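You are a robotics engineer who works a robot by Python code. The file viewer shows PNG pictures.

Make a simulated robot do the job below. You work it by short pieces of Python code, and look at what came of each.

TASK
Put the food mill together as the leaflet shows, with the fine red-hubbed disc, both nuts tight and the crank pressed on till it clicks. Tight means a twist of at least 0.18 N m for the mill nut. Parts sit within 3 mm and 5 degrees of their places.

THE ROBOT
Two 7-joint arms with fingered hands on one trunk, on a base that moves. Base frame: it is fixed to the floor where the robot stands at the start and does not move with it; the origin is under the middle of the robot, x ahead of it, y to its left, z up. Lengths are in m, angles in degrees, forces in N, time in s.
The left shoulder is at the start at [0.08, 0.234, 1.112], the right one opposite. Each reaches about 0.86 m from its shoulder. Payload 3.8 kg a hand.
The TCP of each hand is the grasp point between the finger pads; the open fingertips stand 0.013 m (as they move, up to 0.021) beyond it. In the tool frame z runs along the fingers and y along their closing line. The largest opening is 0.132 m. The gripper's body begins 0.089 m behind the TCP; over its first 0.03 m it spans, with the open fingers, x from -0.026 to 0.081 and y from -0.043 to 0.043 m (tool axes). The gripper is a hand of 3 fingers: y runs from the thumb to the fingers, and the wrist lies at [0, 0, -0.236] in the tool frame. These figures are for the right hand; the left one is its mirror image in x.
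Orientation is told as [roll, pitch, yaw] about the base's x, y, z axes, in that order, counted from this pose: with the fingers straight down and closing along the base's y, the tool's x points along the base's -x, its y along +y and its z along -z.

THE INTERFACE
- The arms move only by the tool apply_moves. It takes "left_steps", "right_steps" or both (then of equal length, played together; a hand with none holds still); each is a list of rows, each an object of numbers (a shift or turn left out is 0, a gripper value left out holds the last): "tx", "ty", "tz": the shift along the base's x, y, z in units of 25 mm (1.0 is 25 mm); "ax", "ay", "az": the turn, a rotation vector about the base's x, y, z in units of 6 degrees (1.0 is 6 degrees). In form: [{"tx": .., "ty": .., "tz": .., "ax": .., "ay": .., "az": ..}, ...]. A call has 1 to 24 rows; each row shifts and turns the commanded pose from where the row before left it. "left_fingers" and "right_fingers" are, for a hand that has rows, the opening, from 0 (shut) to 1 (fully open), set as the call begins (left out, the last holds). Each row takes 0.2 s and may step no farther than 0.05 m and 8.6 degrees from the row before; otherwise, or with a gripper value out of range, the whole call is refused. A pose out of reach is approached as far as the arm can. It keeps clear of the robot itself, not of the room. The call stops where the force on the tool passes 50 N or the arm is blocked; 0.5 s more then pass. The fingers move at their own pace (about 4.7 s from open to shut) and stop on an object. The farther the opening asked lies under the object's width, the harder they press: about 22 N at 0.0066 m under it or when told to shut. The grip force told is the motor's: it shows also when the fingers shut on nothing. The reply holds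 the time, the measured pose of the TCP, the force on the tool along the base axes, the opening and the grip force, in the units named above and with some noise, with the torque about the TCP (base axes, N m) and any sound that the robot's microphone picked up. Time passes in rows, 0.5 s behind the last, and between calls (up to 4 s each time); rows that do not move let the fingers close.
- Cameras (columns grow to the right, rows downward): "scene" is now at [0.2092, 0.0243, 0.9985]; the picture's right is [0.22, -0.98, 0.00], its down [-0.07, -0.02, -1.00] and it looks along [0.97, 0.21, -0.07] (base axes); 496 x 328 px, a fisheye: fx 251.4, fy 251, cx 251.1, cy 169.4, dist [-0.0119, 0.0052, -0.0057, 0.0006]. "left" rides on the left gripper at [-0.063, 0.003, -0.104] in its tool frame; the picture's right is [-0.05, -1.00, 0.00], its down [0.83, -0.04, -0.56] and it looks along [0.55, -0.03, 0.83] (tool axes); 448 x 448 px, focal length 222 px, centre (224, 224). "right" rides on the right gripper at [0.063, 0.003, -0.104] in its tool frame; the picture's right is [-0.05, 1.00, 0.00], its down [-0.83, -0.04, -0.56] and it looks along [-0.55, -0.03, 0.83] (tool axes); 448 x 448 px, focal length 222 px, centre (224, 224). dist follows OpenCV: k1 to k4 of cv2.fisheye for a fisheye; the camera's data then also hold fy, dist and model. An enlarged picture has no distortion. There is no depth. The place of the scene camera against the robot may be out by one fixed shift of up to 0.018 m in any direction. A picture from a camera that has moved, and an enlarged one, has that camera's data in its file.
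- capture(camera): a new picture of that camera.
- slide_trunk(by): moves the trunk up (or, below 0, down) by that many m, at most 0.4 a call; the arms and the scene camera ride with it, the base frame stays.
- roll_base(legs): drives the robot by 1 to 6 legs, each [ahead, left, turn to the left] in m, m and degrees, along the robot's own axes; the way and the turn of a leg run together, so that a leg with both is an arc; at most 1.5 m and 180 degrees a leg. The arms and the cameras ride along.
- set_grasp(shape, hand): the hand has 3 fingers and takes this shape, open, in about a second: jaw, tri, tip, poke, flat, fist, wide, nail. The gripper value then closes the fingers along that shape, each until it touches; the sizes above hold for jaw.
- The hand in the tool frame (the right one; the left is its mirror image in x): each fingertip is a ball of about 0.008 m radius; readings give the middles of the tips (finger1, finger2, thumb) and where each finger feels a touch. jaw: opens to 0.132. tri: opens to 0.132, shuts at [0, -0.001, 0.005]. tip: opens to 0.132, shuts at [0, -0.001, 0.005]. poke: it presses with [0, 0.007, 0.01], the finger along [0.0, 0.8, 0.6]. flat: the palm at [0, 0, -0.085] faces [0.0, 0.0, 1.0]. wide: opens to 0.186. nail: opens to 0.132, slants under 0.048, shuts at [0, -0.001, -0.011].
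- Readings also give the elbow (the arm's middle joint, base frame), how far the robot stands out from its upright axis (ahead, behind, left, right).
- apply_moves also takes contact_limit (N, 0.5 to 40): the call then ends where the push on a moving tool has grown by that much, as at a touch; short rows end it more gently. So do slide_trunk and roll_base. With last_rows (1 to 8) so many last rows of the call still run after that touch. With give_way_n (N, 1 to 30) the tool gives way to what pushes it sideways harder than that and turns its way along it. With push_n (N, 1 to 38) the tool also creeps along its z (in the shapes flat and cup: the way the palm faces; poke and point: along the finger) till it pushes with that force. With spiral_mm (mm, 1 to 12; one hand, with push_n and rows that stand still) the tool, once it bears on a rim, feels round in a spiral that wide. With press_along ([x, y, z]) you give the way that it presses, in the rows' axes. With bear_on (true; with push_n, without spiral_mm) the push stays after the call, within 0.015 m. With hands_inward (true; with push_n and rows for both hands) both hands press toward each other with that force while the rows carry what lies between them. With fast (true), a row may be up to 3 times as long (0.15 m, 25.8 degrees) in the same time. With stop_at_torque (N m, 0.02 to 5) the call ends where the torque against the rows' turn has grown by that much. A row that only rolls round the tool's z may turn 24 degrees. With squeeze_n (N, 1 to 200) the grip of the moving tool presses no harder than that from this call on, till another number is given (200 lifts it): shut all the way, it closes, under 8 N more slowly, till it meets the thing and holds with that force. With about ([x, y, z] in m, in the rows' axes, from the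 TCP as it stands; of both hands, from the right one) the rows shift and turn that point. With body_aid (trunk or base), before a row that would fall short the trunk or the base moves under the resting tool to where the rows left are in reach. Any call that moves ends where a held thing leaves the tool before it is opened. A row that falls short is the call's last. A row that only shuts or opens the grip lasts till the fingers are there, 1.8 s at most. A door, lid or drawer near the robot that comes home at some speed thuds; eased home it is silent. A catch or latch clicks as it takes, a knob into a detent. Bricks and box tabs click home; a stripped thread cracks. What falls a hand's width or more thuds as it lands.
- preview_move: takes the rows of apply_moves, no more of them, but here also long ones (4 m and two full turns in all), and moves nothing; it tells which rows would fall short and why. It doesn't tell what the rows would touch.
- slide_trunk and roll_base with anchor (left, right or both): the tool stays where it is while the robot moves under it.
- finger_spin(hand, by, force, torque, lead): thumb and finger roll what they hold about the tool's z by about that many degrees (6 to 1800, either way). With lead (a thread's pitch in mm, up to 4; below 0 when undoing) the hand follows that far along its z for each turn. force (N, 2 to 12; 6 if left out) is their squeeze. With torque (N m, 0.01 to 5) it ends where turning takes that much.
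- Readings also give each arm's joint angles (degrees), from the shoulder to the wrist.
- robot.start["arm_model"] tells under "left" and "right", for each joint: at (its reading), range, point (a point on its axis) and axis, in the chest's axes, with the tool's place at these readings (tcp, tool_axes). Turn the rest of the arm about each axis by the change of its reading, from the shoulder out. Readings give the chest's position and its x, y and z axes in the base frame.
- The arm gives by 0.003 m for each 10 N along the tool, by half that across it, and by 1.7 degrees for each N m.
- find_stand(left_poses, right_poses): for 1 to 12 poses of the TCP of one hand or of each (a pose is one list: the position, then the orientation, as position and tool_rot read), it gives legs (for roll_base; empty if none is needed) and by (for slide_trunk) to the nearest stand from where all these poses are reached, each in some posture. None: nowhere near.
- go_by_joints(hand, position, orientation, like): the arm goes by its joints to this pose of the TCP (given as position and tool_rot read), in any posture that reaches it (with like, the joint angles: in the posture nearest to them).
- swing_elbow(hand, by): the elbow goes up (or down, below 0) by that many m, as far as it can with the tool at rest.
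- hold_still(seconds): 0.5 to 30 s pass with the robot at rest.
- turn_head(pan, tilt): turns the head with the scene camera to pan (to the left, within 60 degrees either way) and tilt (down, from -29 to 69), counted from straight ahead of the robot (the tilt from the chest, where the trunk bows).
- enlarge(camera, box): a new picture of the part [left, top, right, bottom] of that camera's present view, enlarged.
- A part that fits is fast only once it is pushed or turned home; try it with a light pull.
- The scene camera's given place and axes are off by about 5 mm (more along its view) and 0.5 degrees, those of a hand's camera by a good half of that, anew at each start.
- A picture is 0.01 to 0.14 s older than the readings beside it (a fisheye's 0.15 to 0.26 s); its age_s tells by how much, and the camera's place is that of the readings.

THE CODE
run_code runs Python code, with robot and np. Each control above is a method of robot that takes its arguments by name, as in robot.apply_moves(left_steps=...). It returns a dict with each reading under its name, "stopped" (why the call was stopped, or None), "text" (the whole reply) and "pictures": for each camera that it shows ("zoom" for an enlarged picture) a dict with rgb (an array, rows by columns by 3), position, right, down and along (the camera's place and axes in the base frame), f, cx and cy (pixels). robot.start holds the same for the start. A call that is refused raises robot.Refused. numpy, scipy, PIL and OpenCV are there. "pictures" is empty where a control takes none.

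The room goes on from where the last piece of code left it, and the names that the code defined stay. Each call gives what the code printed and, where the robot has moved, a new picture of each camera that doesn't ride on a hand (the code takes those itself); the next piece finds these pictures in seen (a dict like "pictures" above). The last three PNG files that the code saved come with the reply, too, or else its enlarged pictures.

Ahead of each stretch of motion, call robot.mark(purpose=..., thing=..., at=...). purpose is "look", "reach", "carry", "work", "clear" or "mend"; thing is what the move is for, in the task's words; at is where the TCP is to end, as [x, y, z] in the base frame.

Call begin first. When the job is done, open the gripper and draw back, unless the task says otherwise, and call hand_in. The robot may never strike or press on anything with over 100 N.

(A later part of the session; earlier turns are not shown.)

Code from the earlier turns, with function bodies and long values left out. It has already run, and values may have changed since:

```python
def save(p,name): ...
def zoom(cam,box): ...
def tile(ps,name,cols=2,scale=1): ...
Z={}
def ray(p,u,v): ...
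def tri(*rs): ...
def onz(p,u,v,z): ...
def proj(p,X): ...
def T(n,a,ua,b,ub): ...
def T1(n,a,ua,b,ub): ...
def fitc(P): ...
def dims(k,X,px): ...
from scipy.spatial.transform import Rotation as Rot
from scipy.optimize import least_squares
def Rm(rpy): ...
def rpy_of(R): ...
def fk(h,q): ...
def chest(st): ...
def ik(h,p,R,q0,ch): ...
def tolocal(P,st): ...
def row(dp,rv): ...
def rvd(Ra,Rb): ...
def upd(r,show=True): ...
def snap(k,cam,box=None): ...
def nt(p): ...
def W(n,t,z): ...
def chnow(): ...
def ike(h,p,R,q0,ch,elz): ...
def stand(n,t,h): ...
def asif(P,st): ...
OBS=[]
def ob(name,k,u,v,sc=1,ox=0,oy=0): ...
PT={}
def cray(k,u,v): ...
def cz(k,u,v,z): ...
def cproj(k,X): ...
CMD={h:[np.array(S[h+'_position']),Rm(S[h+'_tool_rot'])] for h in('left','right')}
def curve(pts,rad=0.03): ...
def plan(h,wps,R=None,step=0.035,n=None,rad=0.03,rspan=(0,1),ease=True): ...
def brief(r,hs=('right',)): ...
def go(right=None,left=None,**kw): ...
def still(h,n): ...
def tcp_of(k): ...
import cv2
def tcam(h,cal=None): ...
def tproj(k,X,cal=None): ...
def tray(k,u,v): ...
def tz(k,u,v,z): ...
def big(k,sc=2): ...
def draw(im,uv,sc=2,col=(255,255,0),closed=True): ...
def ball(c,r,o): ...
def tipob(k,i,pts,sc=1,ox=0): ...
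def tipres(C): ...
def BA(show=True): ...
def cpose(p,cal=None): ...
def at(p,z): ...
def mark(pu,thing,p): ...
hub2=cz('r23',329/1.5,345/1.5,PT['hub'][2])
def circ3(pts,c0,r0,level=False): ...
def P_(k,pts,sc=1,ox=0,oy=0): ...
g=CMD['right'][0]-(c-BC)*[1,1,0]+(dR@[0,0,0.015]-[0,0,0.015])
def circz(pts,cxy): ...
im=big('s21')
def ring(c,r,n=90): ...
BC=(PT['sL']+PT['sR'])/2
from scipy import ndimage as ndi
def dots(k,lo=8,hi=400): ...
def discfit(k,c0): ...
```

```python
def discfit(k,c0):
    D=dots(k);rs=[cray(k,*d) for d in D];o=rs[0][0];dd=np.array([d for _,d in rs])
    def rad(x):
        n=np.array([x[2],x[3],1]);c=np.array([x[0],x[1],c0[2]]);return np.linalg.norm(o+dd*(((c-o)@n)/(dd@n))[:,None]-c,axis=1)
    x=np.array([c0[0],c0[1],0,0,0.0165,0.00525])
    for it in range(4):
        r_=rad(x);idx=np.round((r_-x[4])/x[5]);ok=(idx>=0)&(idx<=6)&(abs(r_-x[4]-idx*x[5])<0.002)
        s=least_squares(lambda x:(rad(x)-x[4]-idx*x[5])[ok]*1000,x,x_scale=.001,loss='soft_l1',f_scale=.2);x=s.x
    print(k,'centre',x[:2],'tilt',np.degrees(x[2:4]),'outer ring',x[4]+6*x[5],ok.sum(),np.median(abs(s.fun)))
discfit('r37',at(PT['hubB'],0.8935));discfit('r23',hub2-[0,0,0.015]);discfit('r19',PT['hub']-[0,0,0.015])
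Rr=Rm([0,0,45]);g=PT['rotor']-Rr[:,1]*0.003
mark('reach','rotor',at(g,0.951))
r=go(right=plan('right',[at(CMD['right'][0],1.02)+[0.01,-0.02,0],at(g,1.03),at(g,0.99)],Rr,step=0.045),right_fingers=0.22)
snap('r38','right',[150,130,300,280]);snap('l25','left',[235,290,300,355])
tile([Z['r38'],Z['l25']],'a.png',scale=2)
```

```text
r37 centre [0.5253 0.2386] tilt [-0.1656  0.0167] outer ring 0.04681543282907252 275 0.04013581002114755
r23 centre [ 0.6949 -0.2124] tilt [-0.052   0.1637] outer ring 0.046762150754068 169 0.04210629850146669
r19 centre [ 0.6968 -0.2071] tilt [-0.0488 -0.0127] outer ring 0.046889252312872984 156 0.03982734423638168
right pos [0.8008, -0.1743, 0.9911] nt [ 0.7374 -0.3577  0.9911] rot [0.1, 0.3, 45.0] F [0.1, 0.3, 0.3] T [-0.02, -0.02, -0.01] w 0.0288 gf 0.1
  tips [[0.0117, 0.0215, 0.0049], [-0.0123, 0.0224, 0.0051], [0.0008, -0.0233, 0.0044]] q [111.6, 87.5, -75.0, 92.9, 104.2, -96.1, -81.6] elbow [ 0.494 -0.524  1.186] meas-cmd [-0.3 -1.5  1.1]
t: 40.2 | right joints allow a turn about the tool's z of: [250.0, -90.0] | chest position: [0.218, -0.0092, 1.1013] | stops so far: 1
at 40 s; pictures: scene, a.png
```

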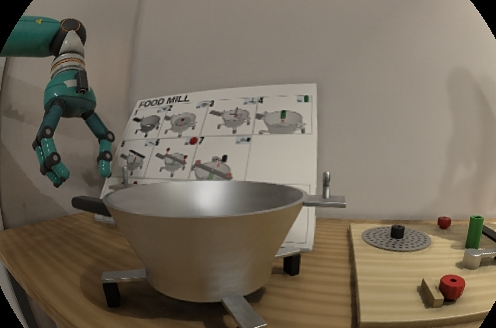

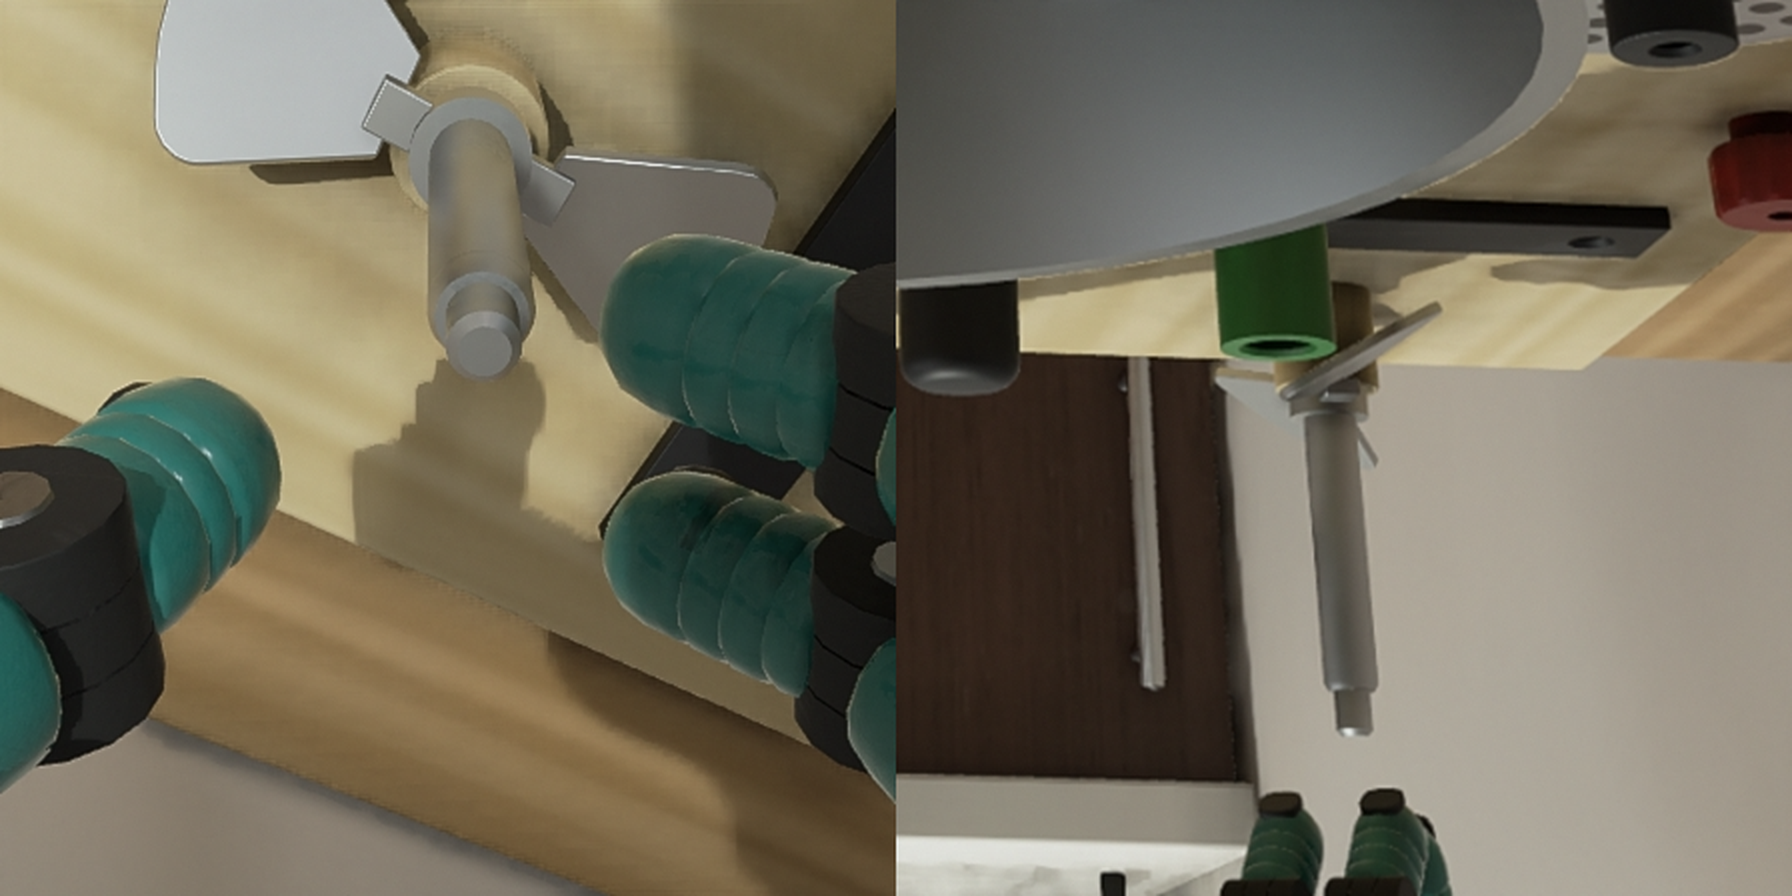

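```python
ob('rotor','r38',484,351,2);ob('rotor','l25',1355,736,2,896);ob('sleeve','l25',1279,346,2,896);ob('barF','l25',1591,242,2,896);ob('nutB','l25',1783,216,2,896);BA(['rotor','sleeve','sL','sR'])
e=tz('r38',242,175.5,0.9905-PT['rotor'][2]);print(e,tz('r38',471/2,157/2,0.9905-0.8995))
a=cz('r38',374/2,102/2,0.898);b=cz('r38',564/2,203/2,0.898);print('blade yaw',np.degrees(np.arctan2(*(b-a)[[1,0]])))
g=CMD['right'][0]+Rr@[e[0]-0.0,e[1]-0.003,0];print(g,PT['rotor']-Rr[:,1]*0.003)
r=go(right=plan('right',[at(g,0.975),at(g,0.950)],n=4),right_fingers=0.14)
snap('r39','right',[150,140,300,290])
r=go(right=still('right',7),right_fingers=0.0,squeeze_n=5)
snap('r40','right',[150,140,300,290]);snap('l26','left',[235,290,300,355])
tile([Z['r39'],Z['r40'],Z['l26']],'a.png',cols=3,scale=1.4)
```

```text
scene [-9.9  5.4 -0.8] [0.16 0.71 0.06] sd [0.8 1.2 0.8] [0.11 0.11 0.07]
left [-0.1 -1.4 -2.4] [ 0.16 -0.03 -0.12] sd [0.9 1.  1.2] [0.09 0.14 0.13]
right [-0.1  0.8  6.9] [-0.11  0.09 -0.01] sd [0.4 0.4 0.9] [0.09 0.1  0.09]
rotor [ 0.7989 -0.1709  0.9633] nt [ 0.7363 -0.3539  0.9633] [0.8 0.6 1.1]
sL [0.5009 0.3374 0.9787] nt [0.5662 0.2102 0.9787] [0.5 0.5 1.1]
sR [0.5493 0.139  0.9787] nt [0.5665 0.0059 0.9787] [0.5 0.5 1.1]
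sleeve [ 0.7244 -0.0415  0.9133] nt [ 0.6943 -0.2107  0.9133] [0.7 0.6 1.1]
mean 0.19 [(('rotor', 's1'), 0.6), (('barF', 'r7'), 0.6), (('rotor', 'r1'), 0.5), (('sR', 'r8'), 0.4)] grp 1.8 tips 0.58 0.0085
[0.0001 0.0041 0.0272] [0.0008 0.004  0.091 ]
blade yaw 104.32833488960341
[ 0.8002 -0.1722  0.99  ] [ 0.801  -0.173   0.9633]
right pos [0.8024, -0.1721, 0.9502] nt [ 0.7394 -0.356   0.9502] rot [0.0, 0.2, 44.9] F [0.4, -0.2, 0.6] T [0.04, 0.03, 0.01] w 0.0185 gf 0.0
  tips [[0.0122, 0.0172, 0.0047], [-0.0123, 0.0171, 0.0053], [-0.0003, -0.0182, 0.004]] q [107.0, 87.5, -75.7, 95.5, 102.4, -90.8, -80.6] elbow [ 0.496 -0.525  1.176] meas-cmd [2.2 0.1 0.2]
t: 41.4 | right joints allow a turn about the tool's z of: [250.0, -90.0] | chest position: [0.2179, -0.0092, 1.1013] | stops so far: 1
right pos [0.8024, -0.1721, 0.9503] nt [ 0.7394 -0.356   0.9503] rot [0.1, 0.2, 44.9] F [0.7, 0.3, -0.2] T [0.0, -0.02, 0.03] w 0.0012 gf 3.5
  tips [[0.0125, 0.0071, 0.0049], [-0.0118, 0.0071, 0.0057], [-0.0003, -0.0091, 0.0036]] q [107.0, 87.5, -75.7, 95.5, 102.4, -90.8, -80.7] elbow [ 0.496 -0.525  1.176] meas-cmd [2.2 0.1 0.3]
t: 43.8 | left_mean force: [0.03, -0.07, -0.14] | right_mean force: [0.11, -0.05, 0.0] | right_touch: [[0.0039, 0.0051, 0.0042], [-0.0044, 0.0051, 0.0057], [0.0004, -0.0033, 0.0035]] | right joints allow a turn about the tool's z of: [250.0, -90.0] | chest position: [0.2179, -0.0092, 1.1013] | stops so far: 1
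at 44 s; pictures: scene, a.png
```

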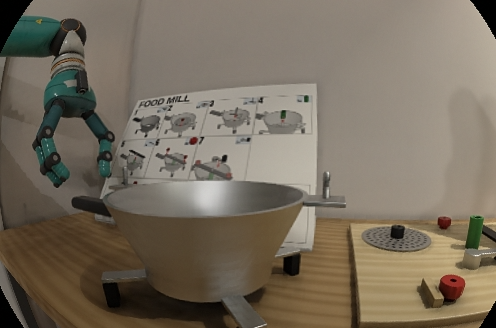

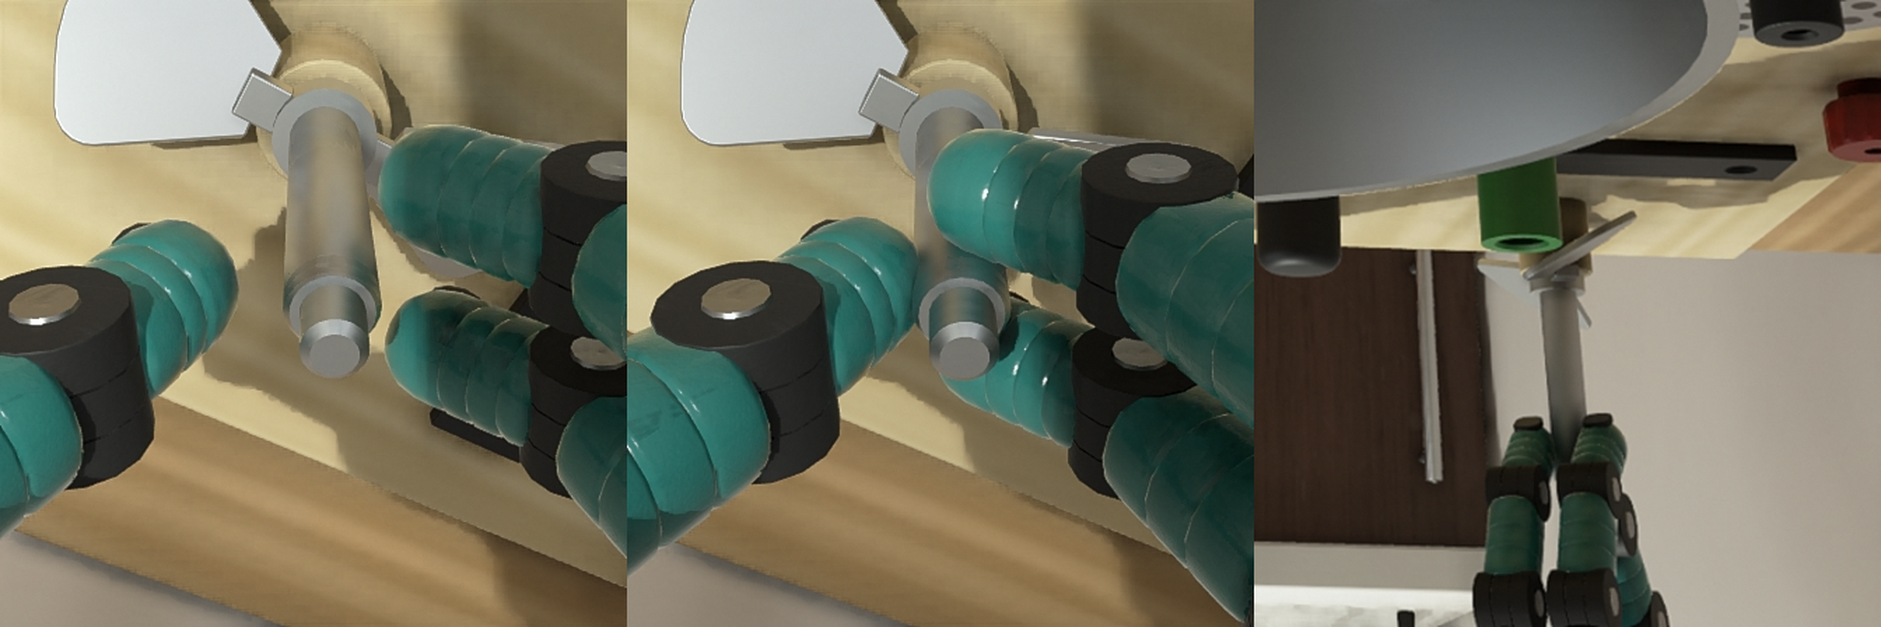

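```python
mark('carry','rotor',at(BC,0.966))
r=go(right=plan('right',[CMD['right'][0]+[0,0,0.035]],n=5))
snap('r41','right',[150,140,300,290]);snap('l27','left',[235,300,300,365])
tile([Z['r40'],Z['r41'],Z['l27']],'a.png',cols=3,scale=1.4)
```

```text
right pos [0.8006, -0.1708, 0.9833] nt [ 0.738  -0.3543  0.9833] rot [0.1, 0.2, 44.9] F [0.0, 0.2, -0.4] T [0.01, 0.0, 0.02] w 0.0012 gf 5.2
  tips [[0.0125, 0.0071, 0.0049], [-0.0118, 0.0071, 0.0057], [-0.0003, -0.0091, 0.0036]] q [112.0, 87.6, -76.5, 93.8, 104.3, -94.7, -81.1] elbow [ 0.491 -0.524  1.191] meas-cmd [ 0.4  1.4 -1.7]
t: 45.3 | right_touch: [[0.0066, 0.0046, 0.0058], [-0.0056, 0.0044, 0.0051], [-0.0009, -0.0028, 0.0039]] | right joints allow a turn about the tool's z of: [250.0, -90.0] | chest position: [0.2179, -0.0093, 1.1015] | stops so far: 1
at 45 s; pictures: scene, a.png
```

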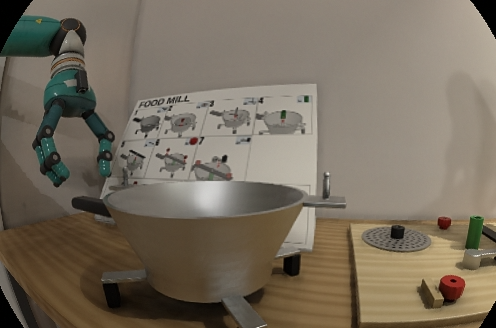

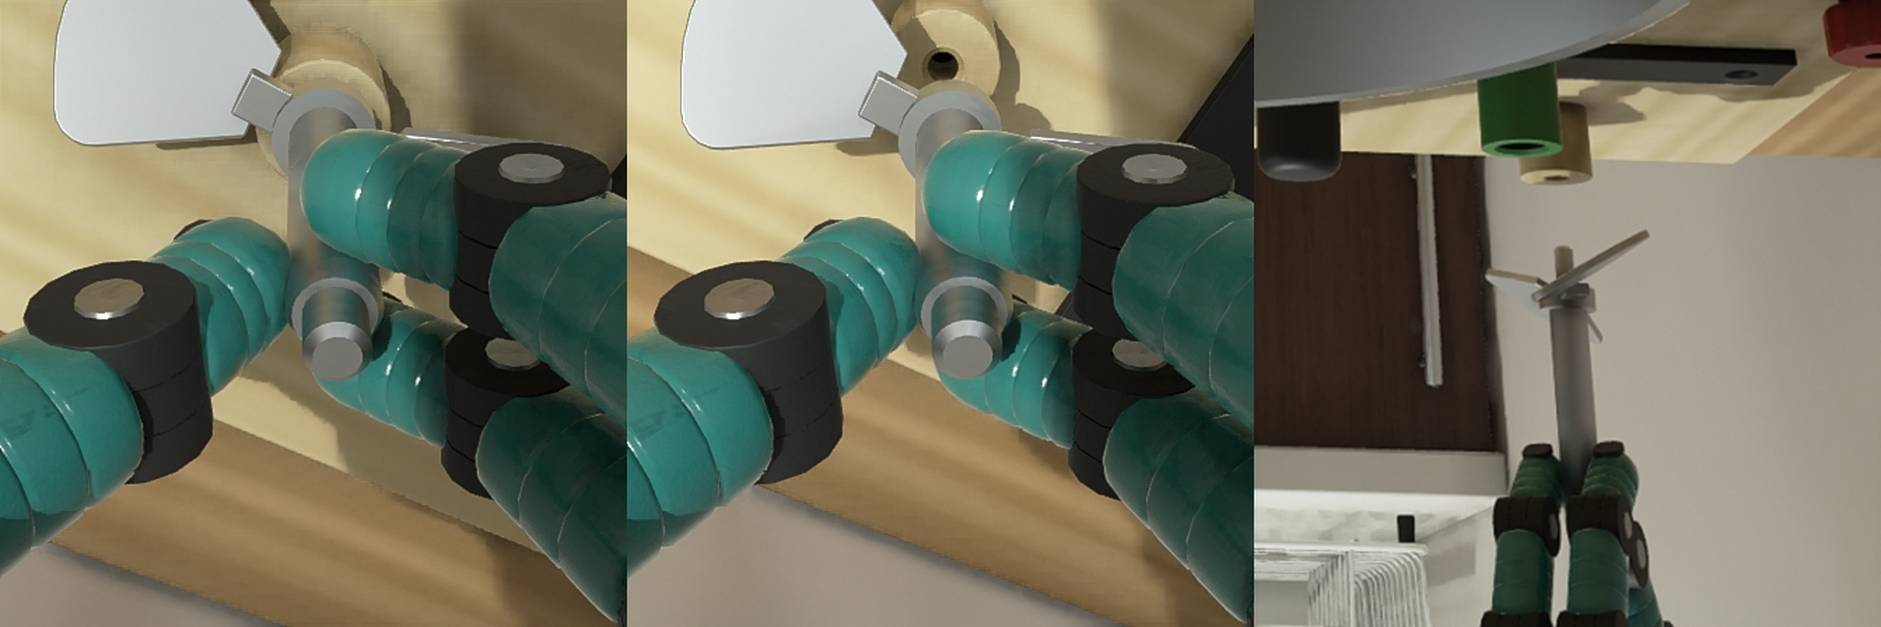

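```python
Rb=Rm([0,0,44.3]);HB=np.array([0.5252,0.2383,0.9085]);tgt=HB-Rb@[0.0003,0.003,0]
r=go(right=plan('right',[W(0.72,-0.31,1.03),W(0.62,-0.06,1.066),at(tgt,1.066),at(tgt,1.035)],Rb,rad=0.04,n=22))
snap('r42','right',[150,110,300,260]);snap('l28','left',[175,280,260,365]);snap('s22','scene',[150,105,260,215])
tile([Z['r42'],Z['l28'],Z['s22']],'a.png',cols=3,scale=1.3)
```

```text
right pos [0.5272, 0.237, 1.0356] nt [0.5681 0.1064 1.0356] rot [0.1, -0.2, 44.4] F [-0.2, 0.5, -1.3] T [-0.03, 0.01, 0.0] w 0.0003 gf 3.4
  tips [[0.0125, 0.0071, 0.0049], [-0.0118, 0.0071, 0.0057], [-0.0002, -0.009, 0.004]] q [136.8, 25.8, -76.2, 83.0, 113.0, -93.0, -24.8] elbow [ 0.573 -0.188  1.242] meas-cmd [-0.3  0.6  0.6]
t: 50.1 | right_touch: [[0.006, 0.005, 0.0043], [-0.0048, 0.0051, 0.0051], [0.0004, -0.0025, 0.0041]] | right joints allow a turn about the tool's z of: [220.0, -150.0] | chest position: [0.2216, -0.0088, 1.0987] | stops so far: 1
at 50 s; pictures: scene, a.png
```

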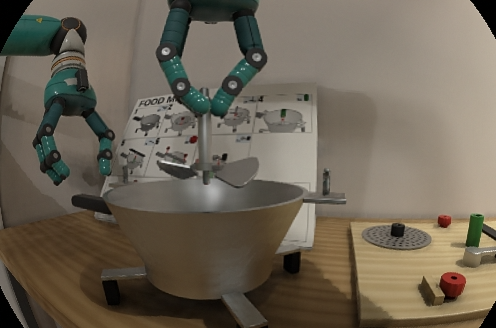

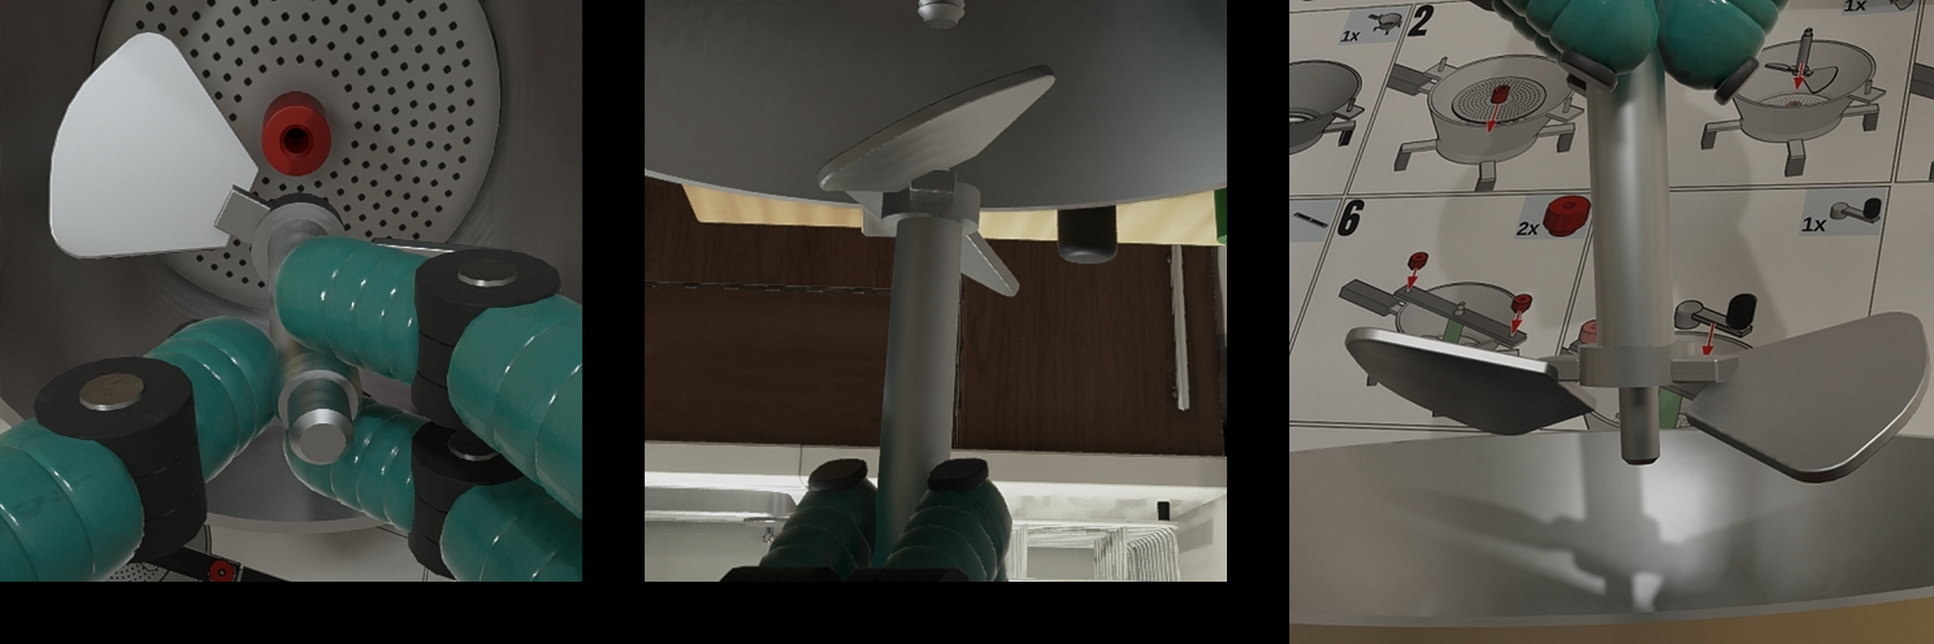

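```python
def gray(k): return np.asarray(Z[k]['rgb']).astype(np.float32).mean(2)
def track(k0,uv,k1,hw=(40,40),off=(0,0)):
    a=gray(k0);b=gray(k1);u,v=int(uv[0]+off[0]),int(uv[1]+off[1]);x0,y0=max(u-hw[0],0),max(v-hw[1],0)
    T_=a[y0:v+hw[1],x0:u+hw[0]];M=cv2.matchTemplate(b,T_,cv2.TM_CCOEFF_NORMED);y,x=np.unravel_index(M.argmax(),M.shape)
    return uv[0]+x-x0,uv[1]+y-y0,float(M.max())
REF=[('sL','s15','scene',[105,155,150,200],(245,157),(30,45),(2,35)),('sR','s16','scene',[305,165,352,212],(235,118),(40,50),(0,35)),('sL','l17','left',[182,255,257,330],(216,174),(26,30),(1,-22)),('sR','l17','left',[182,255,257,330],(193.5,425),(14,22),(1,-16))]
NA=[0]
def anchor(which=(0,1,2,3)):
    for i in which:
        n,k0,cam,box,uv,hw,off=REF[i];NA[0]+=1;k='an%d'%NA[0];snap(k,cam,box);u,v,sc=track(k0,uv,k,hw,off);print(n,cam,u,v,round(sc,2),'pred',cproj(k,PT[n]).round(1))
        if sc>0.7 and np.linalg.norm(cproj(k,PT[n])-[u,v])<40: ob(n,k,u,v)
anchor((0,1,2));ob('hubB','r42',297,141,1.3);BA(['hubB','sL','sR'])
def axisfit(pts,c0):
    rs=[cray(*p) for p in pts]
    def f(x):
        a=np.array([x[2],x[3],1]);c=np.array([x[0],x[1],c0[2]]);return [1000*(c-o)@np.cross(a,d)/np.linalg.norm(np.cross(a,d)) for o,d in rs]
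    s=least_squares(f,[c0[0],c0[1],0,0],x_scale=.001);return np.r_[s.x[:2],c0[2]],np.degrees(s.x[2:]),s.fun.round(2)
c,tl,e=axisfit(P_('s22',[(1640,462),(1636,392),(1633.5,338),(1626.5,100)],1.3,1289.6)+P_('l28',[(929.5,225),(916.5,440)],1.3,644.8),at(HB,0.968));print(c,tl,e,(c-HB)*1000)
print('collar',cz('r42',301/1.3,246/1.3,1.035-0.0505)-HB,'top',cz('r42',320/1.3,440/1.3,1.035+0.0133)-HB,'hub',cz('r42',297/1.3,141/1.3,0.9085)-HB)
o,d=cray('s22',(1640-1289.6)/1.3,463/1.3);print('pin tip',o+d*((c-o)[:2]@d[:2])/(d[:2]@d[:2]))
```

```text
sL scene 235 138 0.43 pred [237.9 143.3]
sR scene 225 91 0.98 pred [212.6  94.4]
sL left 216 169 0.95 pred [217.3 167.5]
scene [-10.2   5.5  -0.5] [0.16 0.73 0.07] sd [0.8 1.2 0.8] [0.11 0.1  0.07]
left [ 0.1 -1.5 -2.5] [ 0.16 -0.04 -0.13] sd [0.9 1.  1.2] [0.09 0.14 0.13]
right [-0.1  0.8  6.9] [-0.11  0.1   0.01] sd [0.4 0.4 0.9] [0.09 0.1  0.08]
hubB [0.5255 0.2384 0.9087] nt [0.5668 0.1081 0.9087] [1.  1.2 3.5]
sL [0.501  0.3374 0.9787] nt [0.5663 0.2101 0.9787] [0.5 0.5 1.1]
sR [0.5494 0.139  0.9787] nt [0.5666 0.0059 0.9787] [0.5 0.5 1.1]
mean 0.18 [(('rotor', 's1'), 0.6), (('barF', 'r7'), 0.6), (('rotor', 'r1'), 0.5), (('sR', 'r8'), 0.4)] grp 1.7 tips 0.59 0.0085
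[0.5265 0.2385 0.968 ] [-1.4789  0.3597] [ 0.16 -0.07 -0.16  0.07 -0.    0.  ] [ 1.3348  0.1638 59.5   ]
collar [-0.0006 -0.001   0.076 ] top [-0.0019 -0.0004  0.1398] hub [0.0004 0.0001 0.    ]
pin tip [0.5267 0.2383 0.9624]
at 50 s; pictures: 194_zoom.png, 195_zoom.png, 196_zoom.png
```

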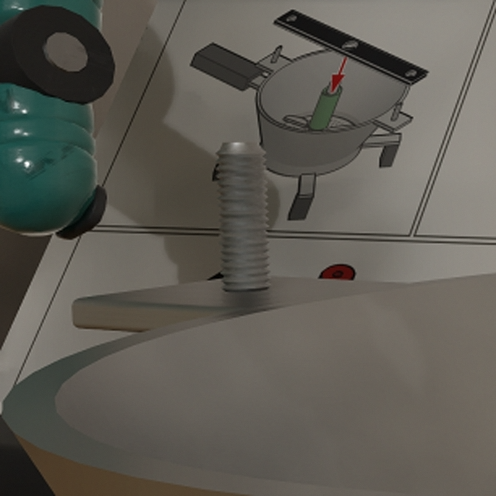

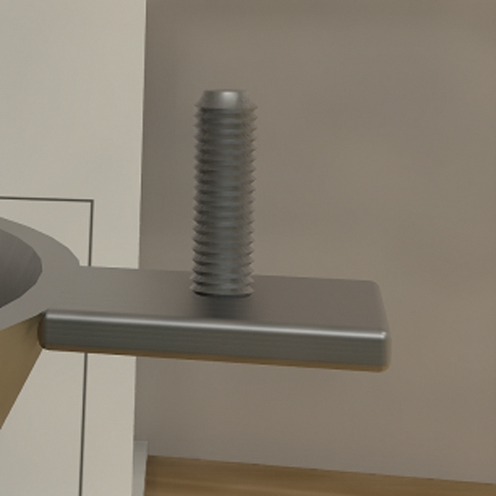

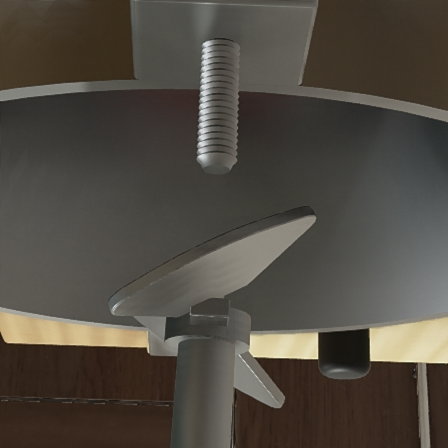

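```python
ob('sL','an1',239,143);BA(False)
c,tl,e=axisfit(P_('s22',[(1640,462),(1636,392),(1633.5,338),(1626.5,100)],1.3,1289.6)+P_('l28',[(929.5,225),(916.5,440)],1.3,644.8),at(HB,0.9624));print(c,tl,(c-HB)*1000)
HB=at((HB+PT['hubB'])/2,0.9085)
def align(c,tl,target,h='right'):
    dR=Rot.from_rotvec(np.radians([tl[1],-tl[0],0])).as_matrix();return at(target,c[2])+dR@(CMD[h][0]-c),dR@CMD[h][1]
g,Rn=align(c,tl,HB);print(g-CMD['right'][0])
r=go(right=plan('right',[at(g,0.986)],Rn,n=5))
r=go(right=plan('right',[at(g,0.966)],n=10,ease=False),contact_limit=2)
snap('r43','right',[150,110,300,260]);snap('l29','left',[175,280,260,365]);snap('s23','scene',[150,105,260,215])
tile([Z['r43'],Z['l29'],Z['s23']],'a.png',cols=3,scale=1.3)
```

```text
[0.5268 0.238  0.9624] [-1.4739  0.3335] [ 1.5769 -0.292  53.9   ]
[ 0.0004 -0.0001 -0.0001]
right pos [0.5278, 0.2368, 0.9857] nt [0.5687 0.1061 0.9857] rot [1.2, 0.5, 44.4] F [-0.3, -1.7, -1.3] T [-0.01, -0.01, 0.01] w 0.0003 gf 3.0
  tips [[0.0115, 0.0069, 0.0053], [-0.0118, 0.0071, 0.0057], [-0.0002, -0.009, 0.004]] q [131.7, 25.7, -77.8, 86.7, 109.4, -88.7, -23.4] elbow [ 0.587 -0.197  1.214] meas-cmd [-0.1  0.5 -0.3]
t: 51.6 | right_touch: [[0.0057, 0.0052, 0.0058], [-0.0057, 0.005, 0.0055], [0.0, -0.0018, 0.0048]] | right joints allow a turn about the tool's z of: [220.0, -150.0] | chest position: [0.2215, -0.0087, 1.0987] | stops so far: 1
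right pos [0.5289, 0.2368, 0.968] nt [0.5698 0.1058 0.968 ] rot [1.2, 0.6, 44.6] F [0.5, 0.5, 0.9] T [0.01, 0.02, -0.02] w 0.0003 gf 4.3
  tips [[0.0115, 0.0069, 0.0053], [-0.0118, 0.0071, 0.0057], [-0.0002, -0.009, 0.004]] q [130.2, 25.4, -79.5, 87.6, 108.2, -86.5, -23.2] elbow [ 0.588 -0.199  1.208] meas-cmd [0. 0. 0.]
t: 54.4 | right_touch: [[0.0057, 0.0046, 0.0062], [-0.0054, 0.0052, 0.0059], [-0.0008, -0.002, 0.0042]] | right joints allow a turn about the tool's z of: [220.0, -150.0] | chest position: [0.2206, -0.0079, 1.1007] | stops so far: 1 | stopped in row 10 (right hand): the force on the tool changed by as much as was asked; the commanded pose now lies on the row's line, as far along as the tool got
at 54 s; pictures: scene, a.png
```

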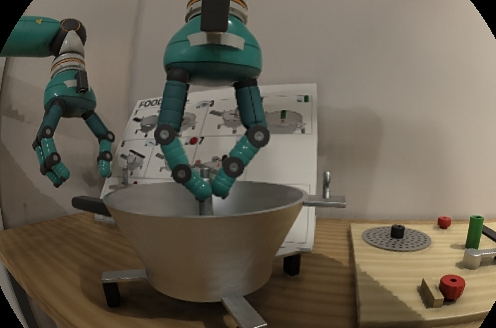

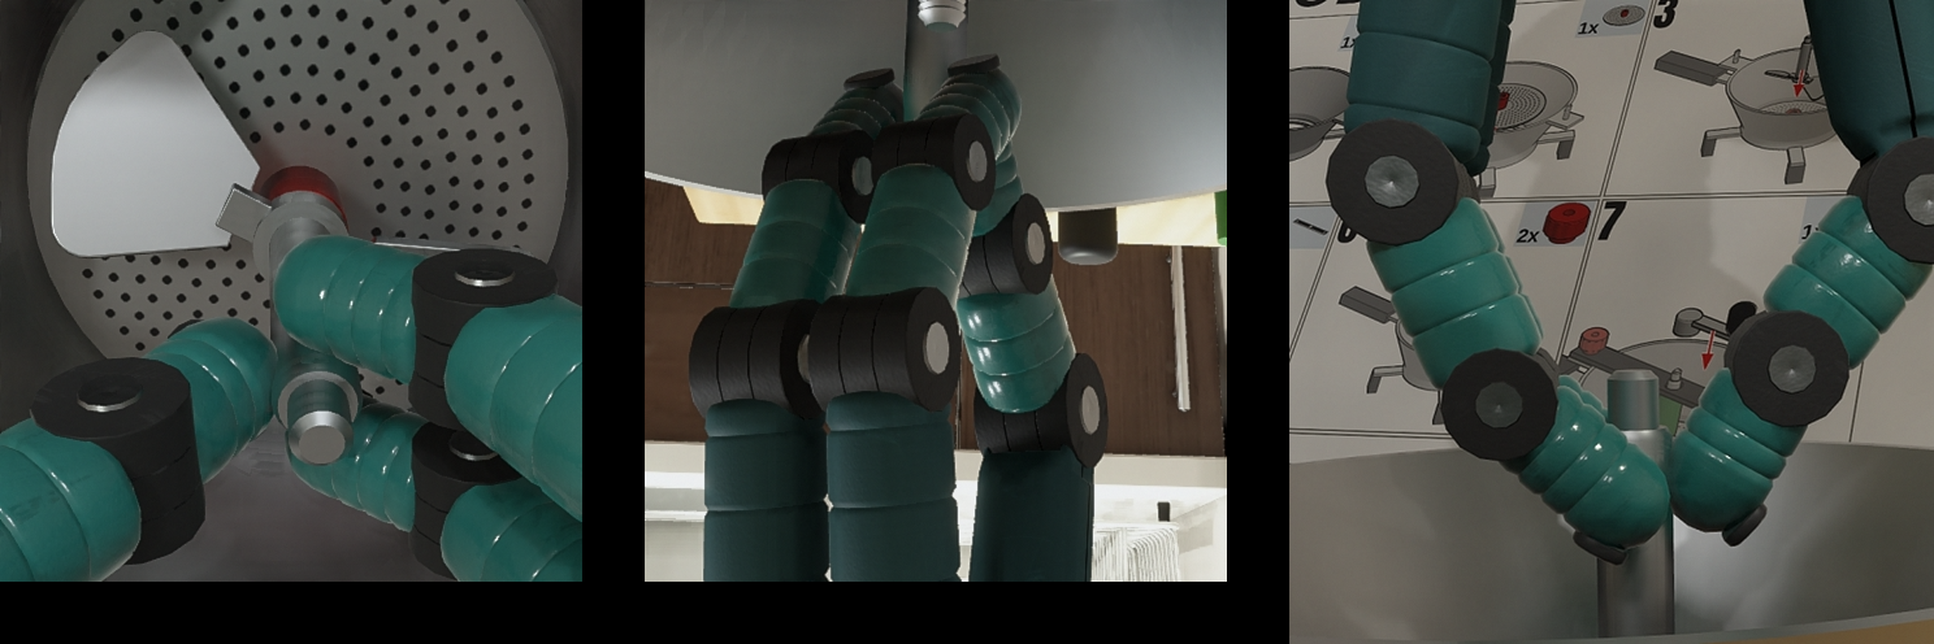

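```python
CMD['right']=[at(g,0.968),Rn]
mark('clear','rotor',at(g,1.02))
r=go(right=still('right',1),right_fingers=0.2)
Rr=Rm([0,0,44.3]);gs=PT['sleeve']-Rr[:,1]*0.0016
mark('reach','green sleeve',at(gs,0.91))
r=go(right=plan('right',[at(g,1.025),W(0.61,-0.03,1.02),at(gs,0.98),at(gs,0.945)],Rr,step=0.042,rad=0.025),right_fingers=0.28)
snap('r44','right',[150,110,300,260]);snap('l30','left',[182,255,257,330]);snap('s24','scene',[175,155,240,220])
anchor((0,1,2))
tile([Z['r44'],Z['l30'],Z['s24']],'a.png',cols=3,scale=1.3)
```

```text
right pos [0.5289, 0.2368, 0.9678] nt [0.5698 0.1058 0.9678] rot [1.2, 0.6, 44.6] F [-0.8, -0.8, 0.5] T [-0.01, -0.02, -0.01] w 0.0283 gf 0.1
  tips [[0.0123, 0.0224, 0.0039], [-0.0116, 0.0221, 0.0049], [-0.0002, -0.0225, 0.0042]] q [130.2, 25.4, -79.5, 87.6, 108.2, -86.5, -23.2] elbow [ 0.588 -0.199  1.208] meas-cmd [ 1.   0.5 -0.2]
t: 55.5 | left_mean force: [0.13, 0.09, -0.14] | right_mean force: [0.04, 0.17, 0.28] | right joints allow a turn about the tool's z of: [220.0, -150.0] | chest position: [0.2206, -0.0079, 1.1007] | stops so far: 1
right pos [0.7257, -0.0407, 0.9444] nt [ 0.6958 -0.2102  0.9444] rot [0.1, 0.1, 44.5] F [0.8, -0.2, -0.7] T [0.04, -0.02, 0.02] w 0.0377 gf 0.1
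  tips [[0.012, 0.0254, 0.0059], [-0.012, 0.027, 0.0042], [-0.0003, -0.0271, 0.0044]] q [113.9, 74.3, -78.7, 106.5, 102.9, -88.3, -55.5] elbow [ 0.546 -0.47   1.184] meas-cmd [ 0.2  1.9 -0.6]
t: 58.8 | right joints allow a turn about the tool's z of: [230.0, -110.0] | chest position: [0.2204, -0.0079, 1.101] | stops so far: 1
sL scene 235 159 0.48 pred [238.5 161.1]
sR scene 224 120 0.7 pred [217.2 118.4]
sL left 217 175 0.98 pred [207.3 173.4]
at 59 s; pictures: scene, a.png
```

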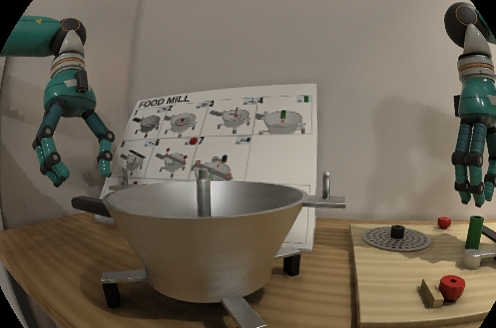

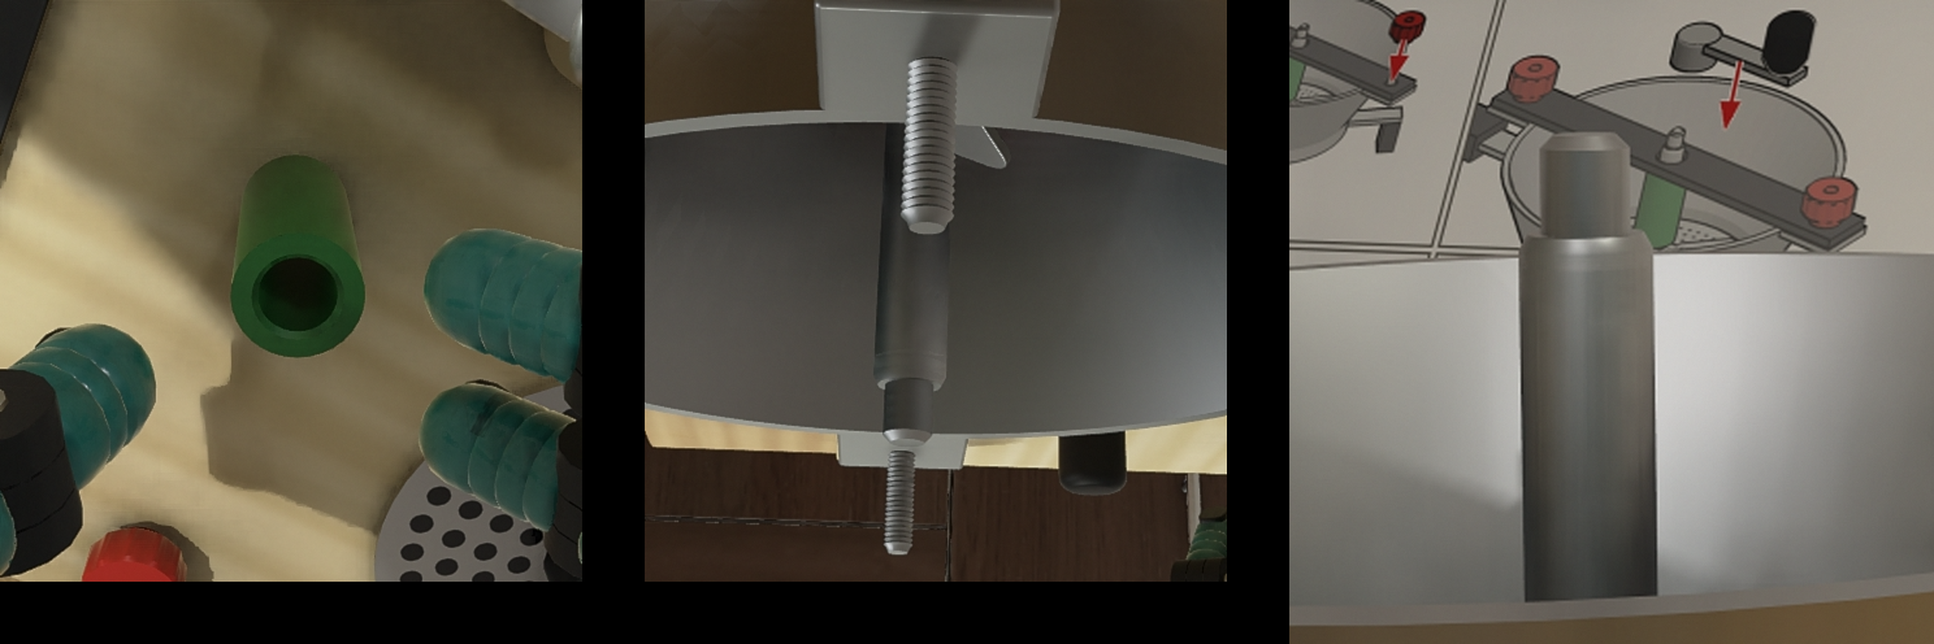

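```python
e=tz('r44',298/1.3,295/1.3,0.945-PT['sleeve'][2]);print(e)
ob('sleeve','r44',298,295,1.3)
g=CMD['right'][0]+Rr@[e[0],e[1]-0.0016,0]
r=go(right=plan('right',[at(g,0.93),at(g,0.909)],n=4),right_fingers=0.2)
r=go(right=still('right',7),right_fingers=0.0,squeeze_n=5)
snap('r45','right',[150,140,300,290]);snap('s25','scene',[455,185,496,255])
tile([Z['r45'],Z['s25'],Z['an4'],Z['an5']],'a.png',cols=2,scale=1.3)
```

```text
[0.0001 0.0015 0.0317]
right pos [0.7252, -0.0435, 0.9099] nt [ 0.6946 -0.2128  0.9099] rot [0.1, 0.1, 44.5] F [0.4, 0.4, -0.4] T [0.01, 0.01, 0.01] w 0.0261 gf 0.0
  tips [[0.0125, 0.0208, 0.0051], [-0.0116, 0.0219, 0.005], [0.0002, -0.0206, 0.0041]] q [110.1, 73.8, -79.6, 107.8, 99.6, -84.8, -54.8] elbow [ 0.55  -0.473  1.166] meas-cmd [-0.3 -0.7  0.9]
t: 59.9 | right joints allow a turn about the tool's z of: [230.0, -110.0] | chest position: [0.2206, -0.0079, 1.101] | stops so far: 1
right pos [0.7251, -0.0435, 0.91] nt [ 0.6945 -0.2128  0.91  ] rot [0.1, 0.1, 44.5] F [-1.0, -0.1, 0.5] T [-0.03, -0.01, 0.02] w 0.0128 gf 4.7
  tips [[0.0121, 0.0141, 0.0054], [-0.0114, 0.0166, 0.0051], [0.0001, -0.0147, 0.004]] q [110.1, 73.8, -79.6, 107.8, 99.6, -84.8, -54.8] elbow [ 0.55  -0.473  1.166] meas-cmd [-0.4 -0.7  1. ]
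t: 62.1 | left_mean force: [0.03, -0.07, 0.08] | right_mean force: [-0.23, 0.0, 0.43] | right_touch: [[0.0072, 0.0093, 0.0051], [-0.0084, 0.0108, 0.0051], [-0.0013, -0.0084, 0.0037]] | right joints allow a turn about the tool's z of: [230.0, -110.0] | chest position: [0.2205, -0.0079, 1.101] | stops so far: 1
at 62 s; pictures: scene, a.png
```

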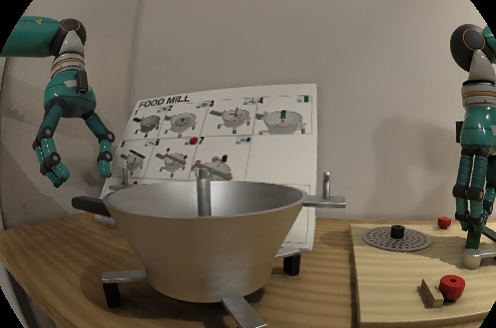

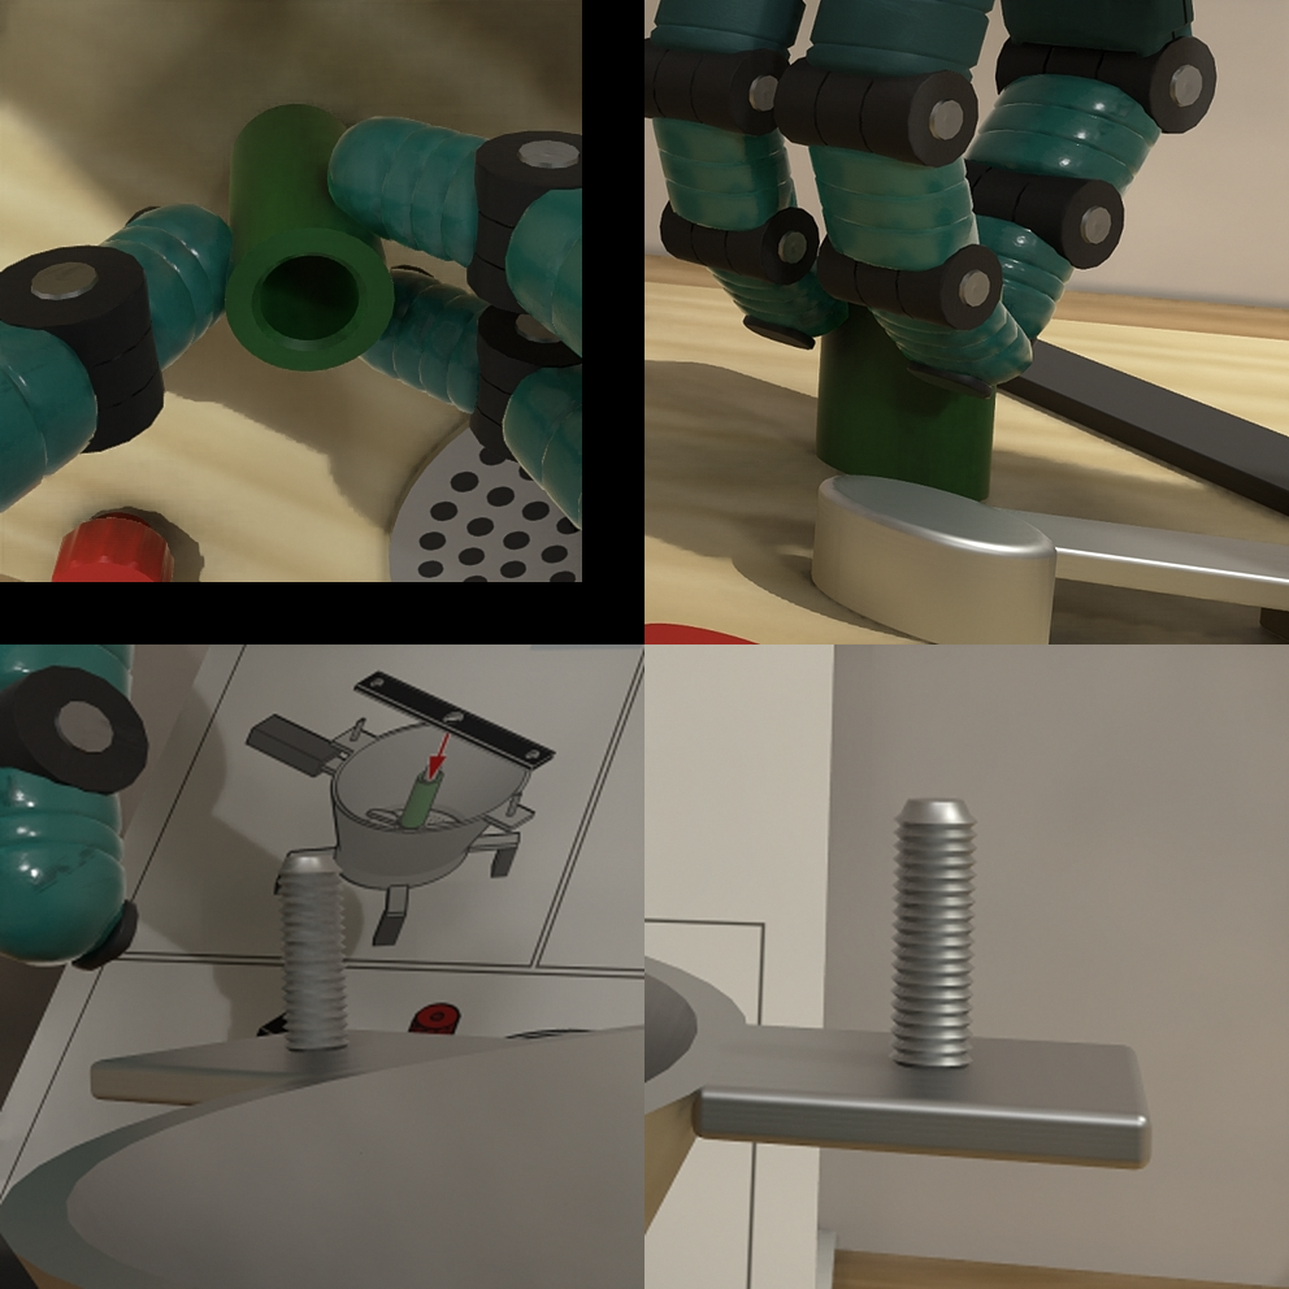

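```python
ob('sL','an4',308,854,1.3,0,644.8)
if not any(o[1]=='an5' for o in OBS): ob('sR','an5',935,800,1.3,644.8,644.8)
ob('sR','l30',897.5,553,1.3,644.8);ob('shaft','l30',907,446,1.3,644.8);ob('shaft','s24',1584,134,1.3,1289.6)
BA(['shaft','sL','sR','hubB']);BC=(PT['sL']+PT['sR'])/2;print((PT['shaft']-BC)*1000)
print(axisfit(P_('s24',[(1584.5,150),(1586,260),(1591,595)],1.3,1289.6)+P_('l30',[(915,245),(910,370),(907.5,430)],1.3,644.8),PT['shaft']))
tgt=PT['shaft']-Rr@[0,0.002,0]
mark('carry','green sleeve',at(tgt,0.954))
p0=CMD['right'][0]
r=go(right=plan('right',[at(p0,0.96),W(0.61,-0.03,1.035),at(tgt,1.04),at(tgt,1.023)],rad=0.035,n=20))
snap('r46','right',[150,140,300,290]);snap('l31','left',[172,272,262,362]);snap('s26','scene',[160,110,250,200])
tile([Z['r46'],Z['l31'],Z['s26']],'a.png',cols=3,scale=1.3)
```

```text
scene [-10.3   5.4  -0.2] [0.17 0.73 0.08] sd [0.7 1.2 0.7] [0.11 0.1  0.06]
left [-0.4 -1.4 -2.4] [ 0.19  0.01 -0.09] sd [0.8 1.  1.1] [0.08 0.13 0.12]
right [-0.2  0.8  6.9] [-0.12  0.11  0.01] sd [0.4 0.4 0.9] [0.09 0.1  0.08]
hubB [0.5255 0.2384 0.9086] nt [0.5669 0.1082 0.9086] [0.9 1.2 3.5]
sL [0.501  0.3376 0.9788] nt [0.5663 0.2103 0.9788] [0.5 0.5 1.1]
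sR [0.5494 0.1391 0.9788] nt [0.5667 0.006  0.9788] [0.5 0.5 1.1]
shaft [0.5248 0.239  0.9797] nt [0.5663 0.1089 0.9797] [0.6 0.7 1.1]
mean 0.19 [(('rotor', 's1'), 0.6), (('barF', 'r7'), 0.6), (('rotor', 'r1'), 0.5), (('sR', 'r8'), 0.4)] grp 1.7 tips 0.58 0.0085
[-0.3519  0.7361  0.9621]
(array([0.5249, 0.2391, 0.9797]), array([-0.1515, -0.0614]), array([ 0.  , -0.01,  0.  ,  0.  , -0.01,  0.  ]))
right pos [0.5274, 0.2384, 1.0219] nt [0.5687 0.1077 1.0219] rot [0.0, 0.1, 44.5] F [-0.1, 0.3, -0.4] T [0.01, -0.03, 0.03] w 0.0128 gf 4.6
  tips [[0.0121, 0.0141, 0.0054], [-0.0114, 0.0166, 0.0051], [0.0001, -0.0147, 0.004]] q [134.7, 25.1, -76.2, 83.7, 111.4, -92.3, -24.4] elbow [ 0.574 -0.19   1.238] meas-cmd [ 1.2  0.8 -1.1]
t: 66.5 | right_touch: [[0.007, 0.0101, 0.005], [-0.0085, 0.0109, 0.0051], [-0.0003, -0.0082, 0.0044]] | right joints allow a turn about the tool's z of: [220.0, -150.0] | chest position: [0.2195, -0.0086, 1.1021] | stops so far: 1
at 67 s; pictures: scene, a.png
```

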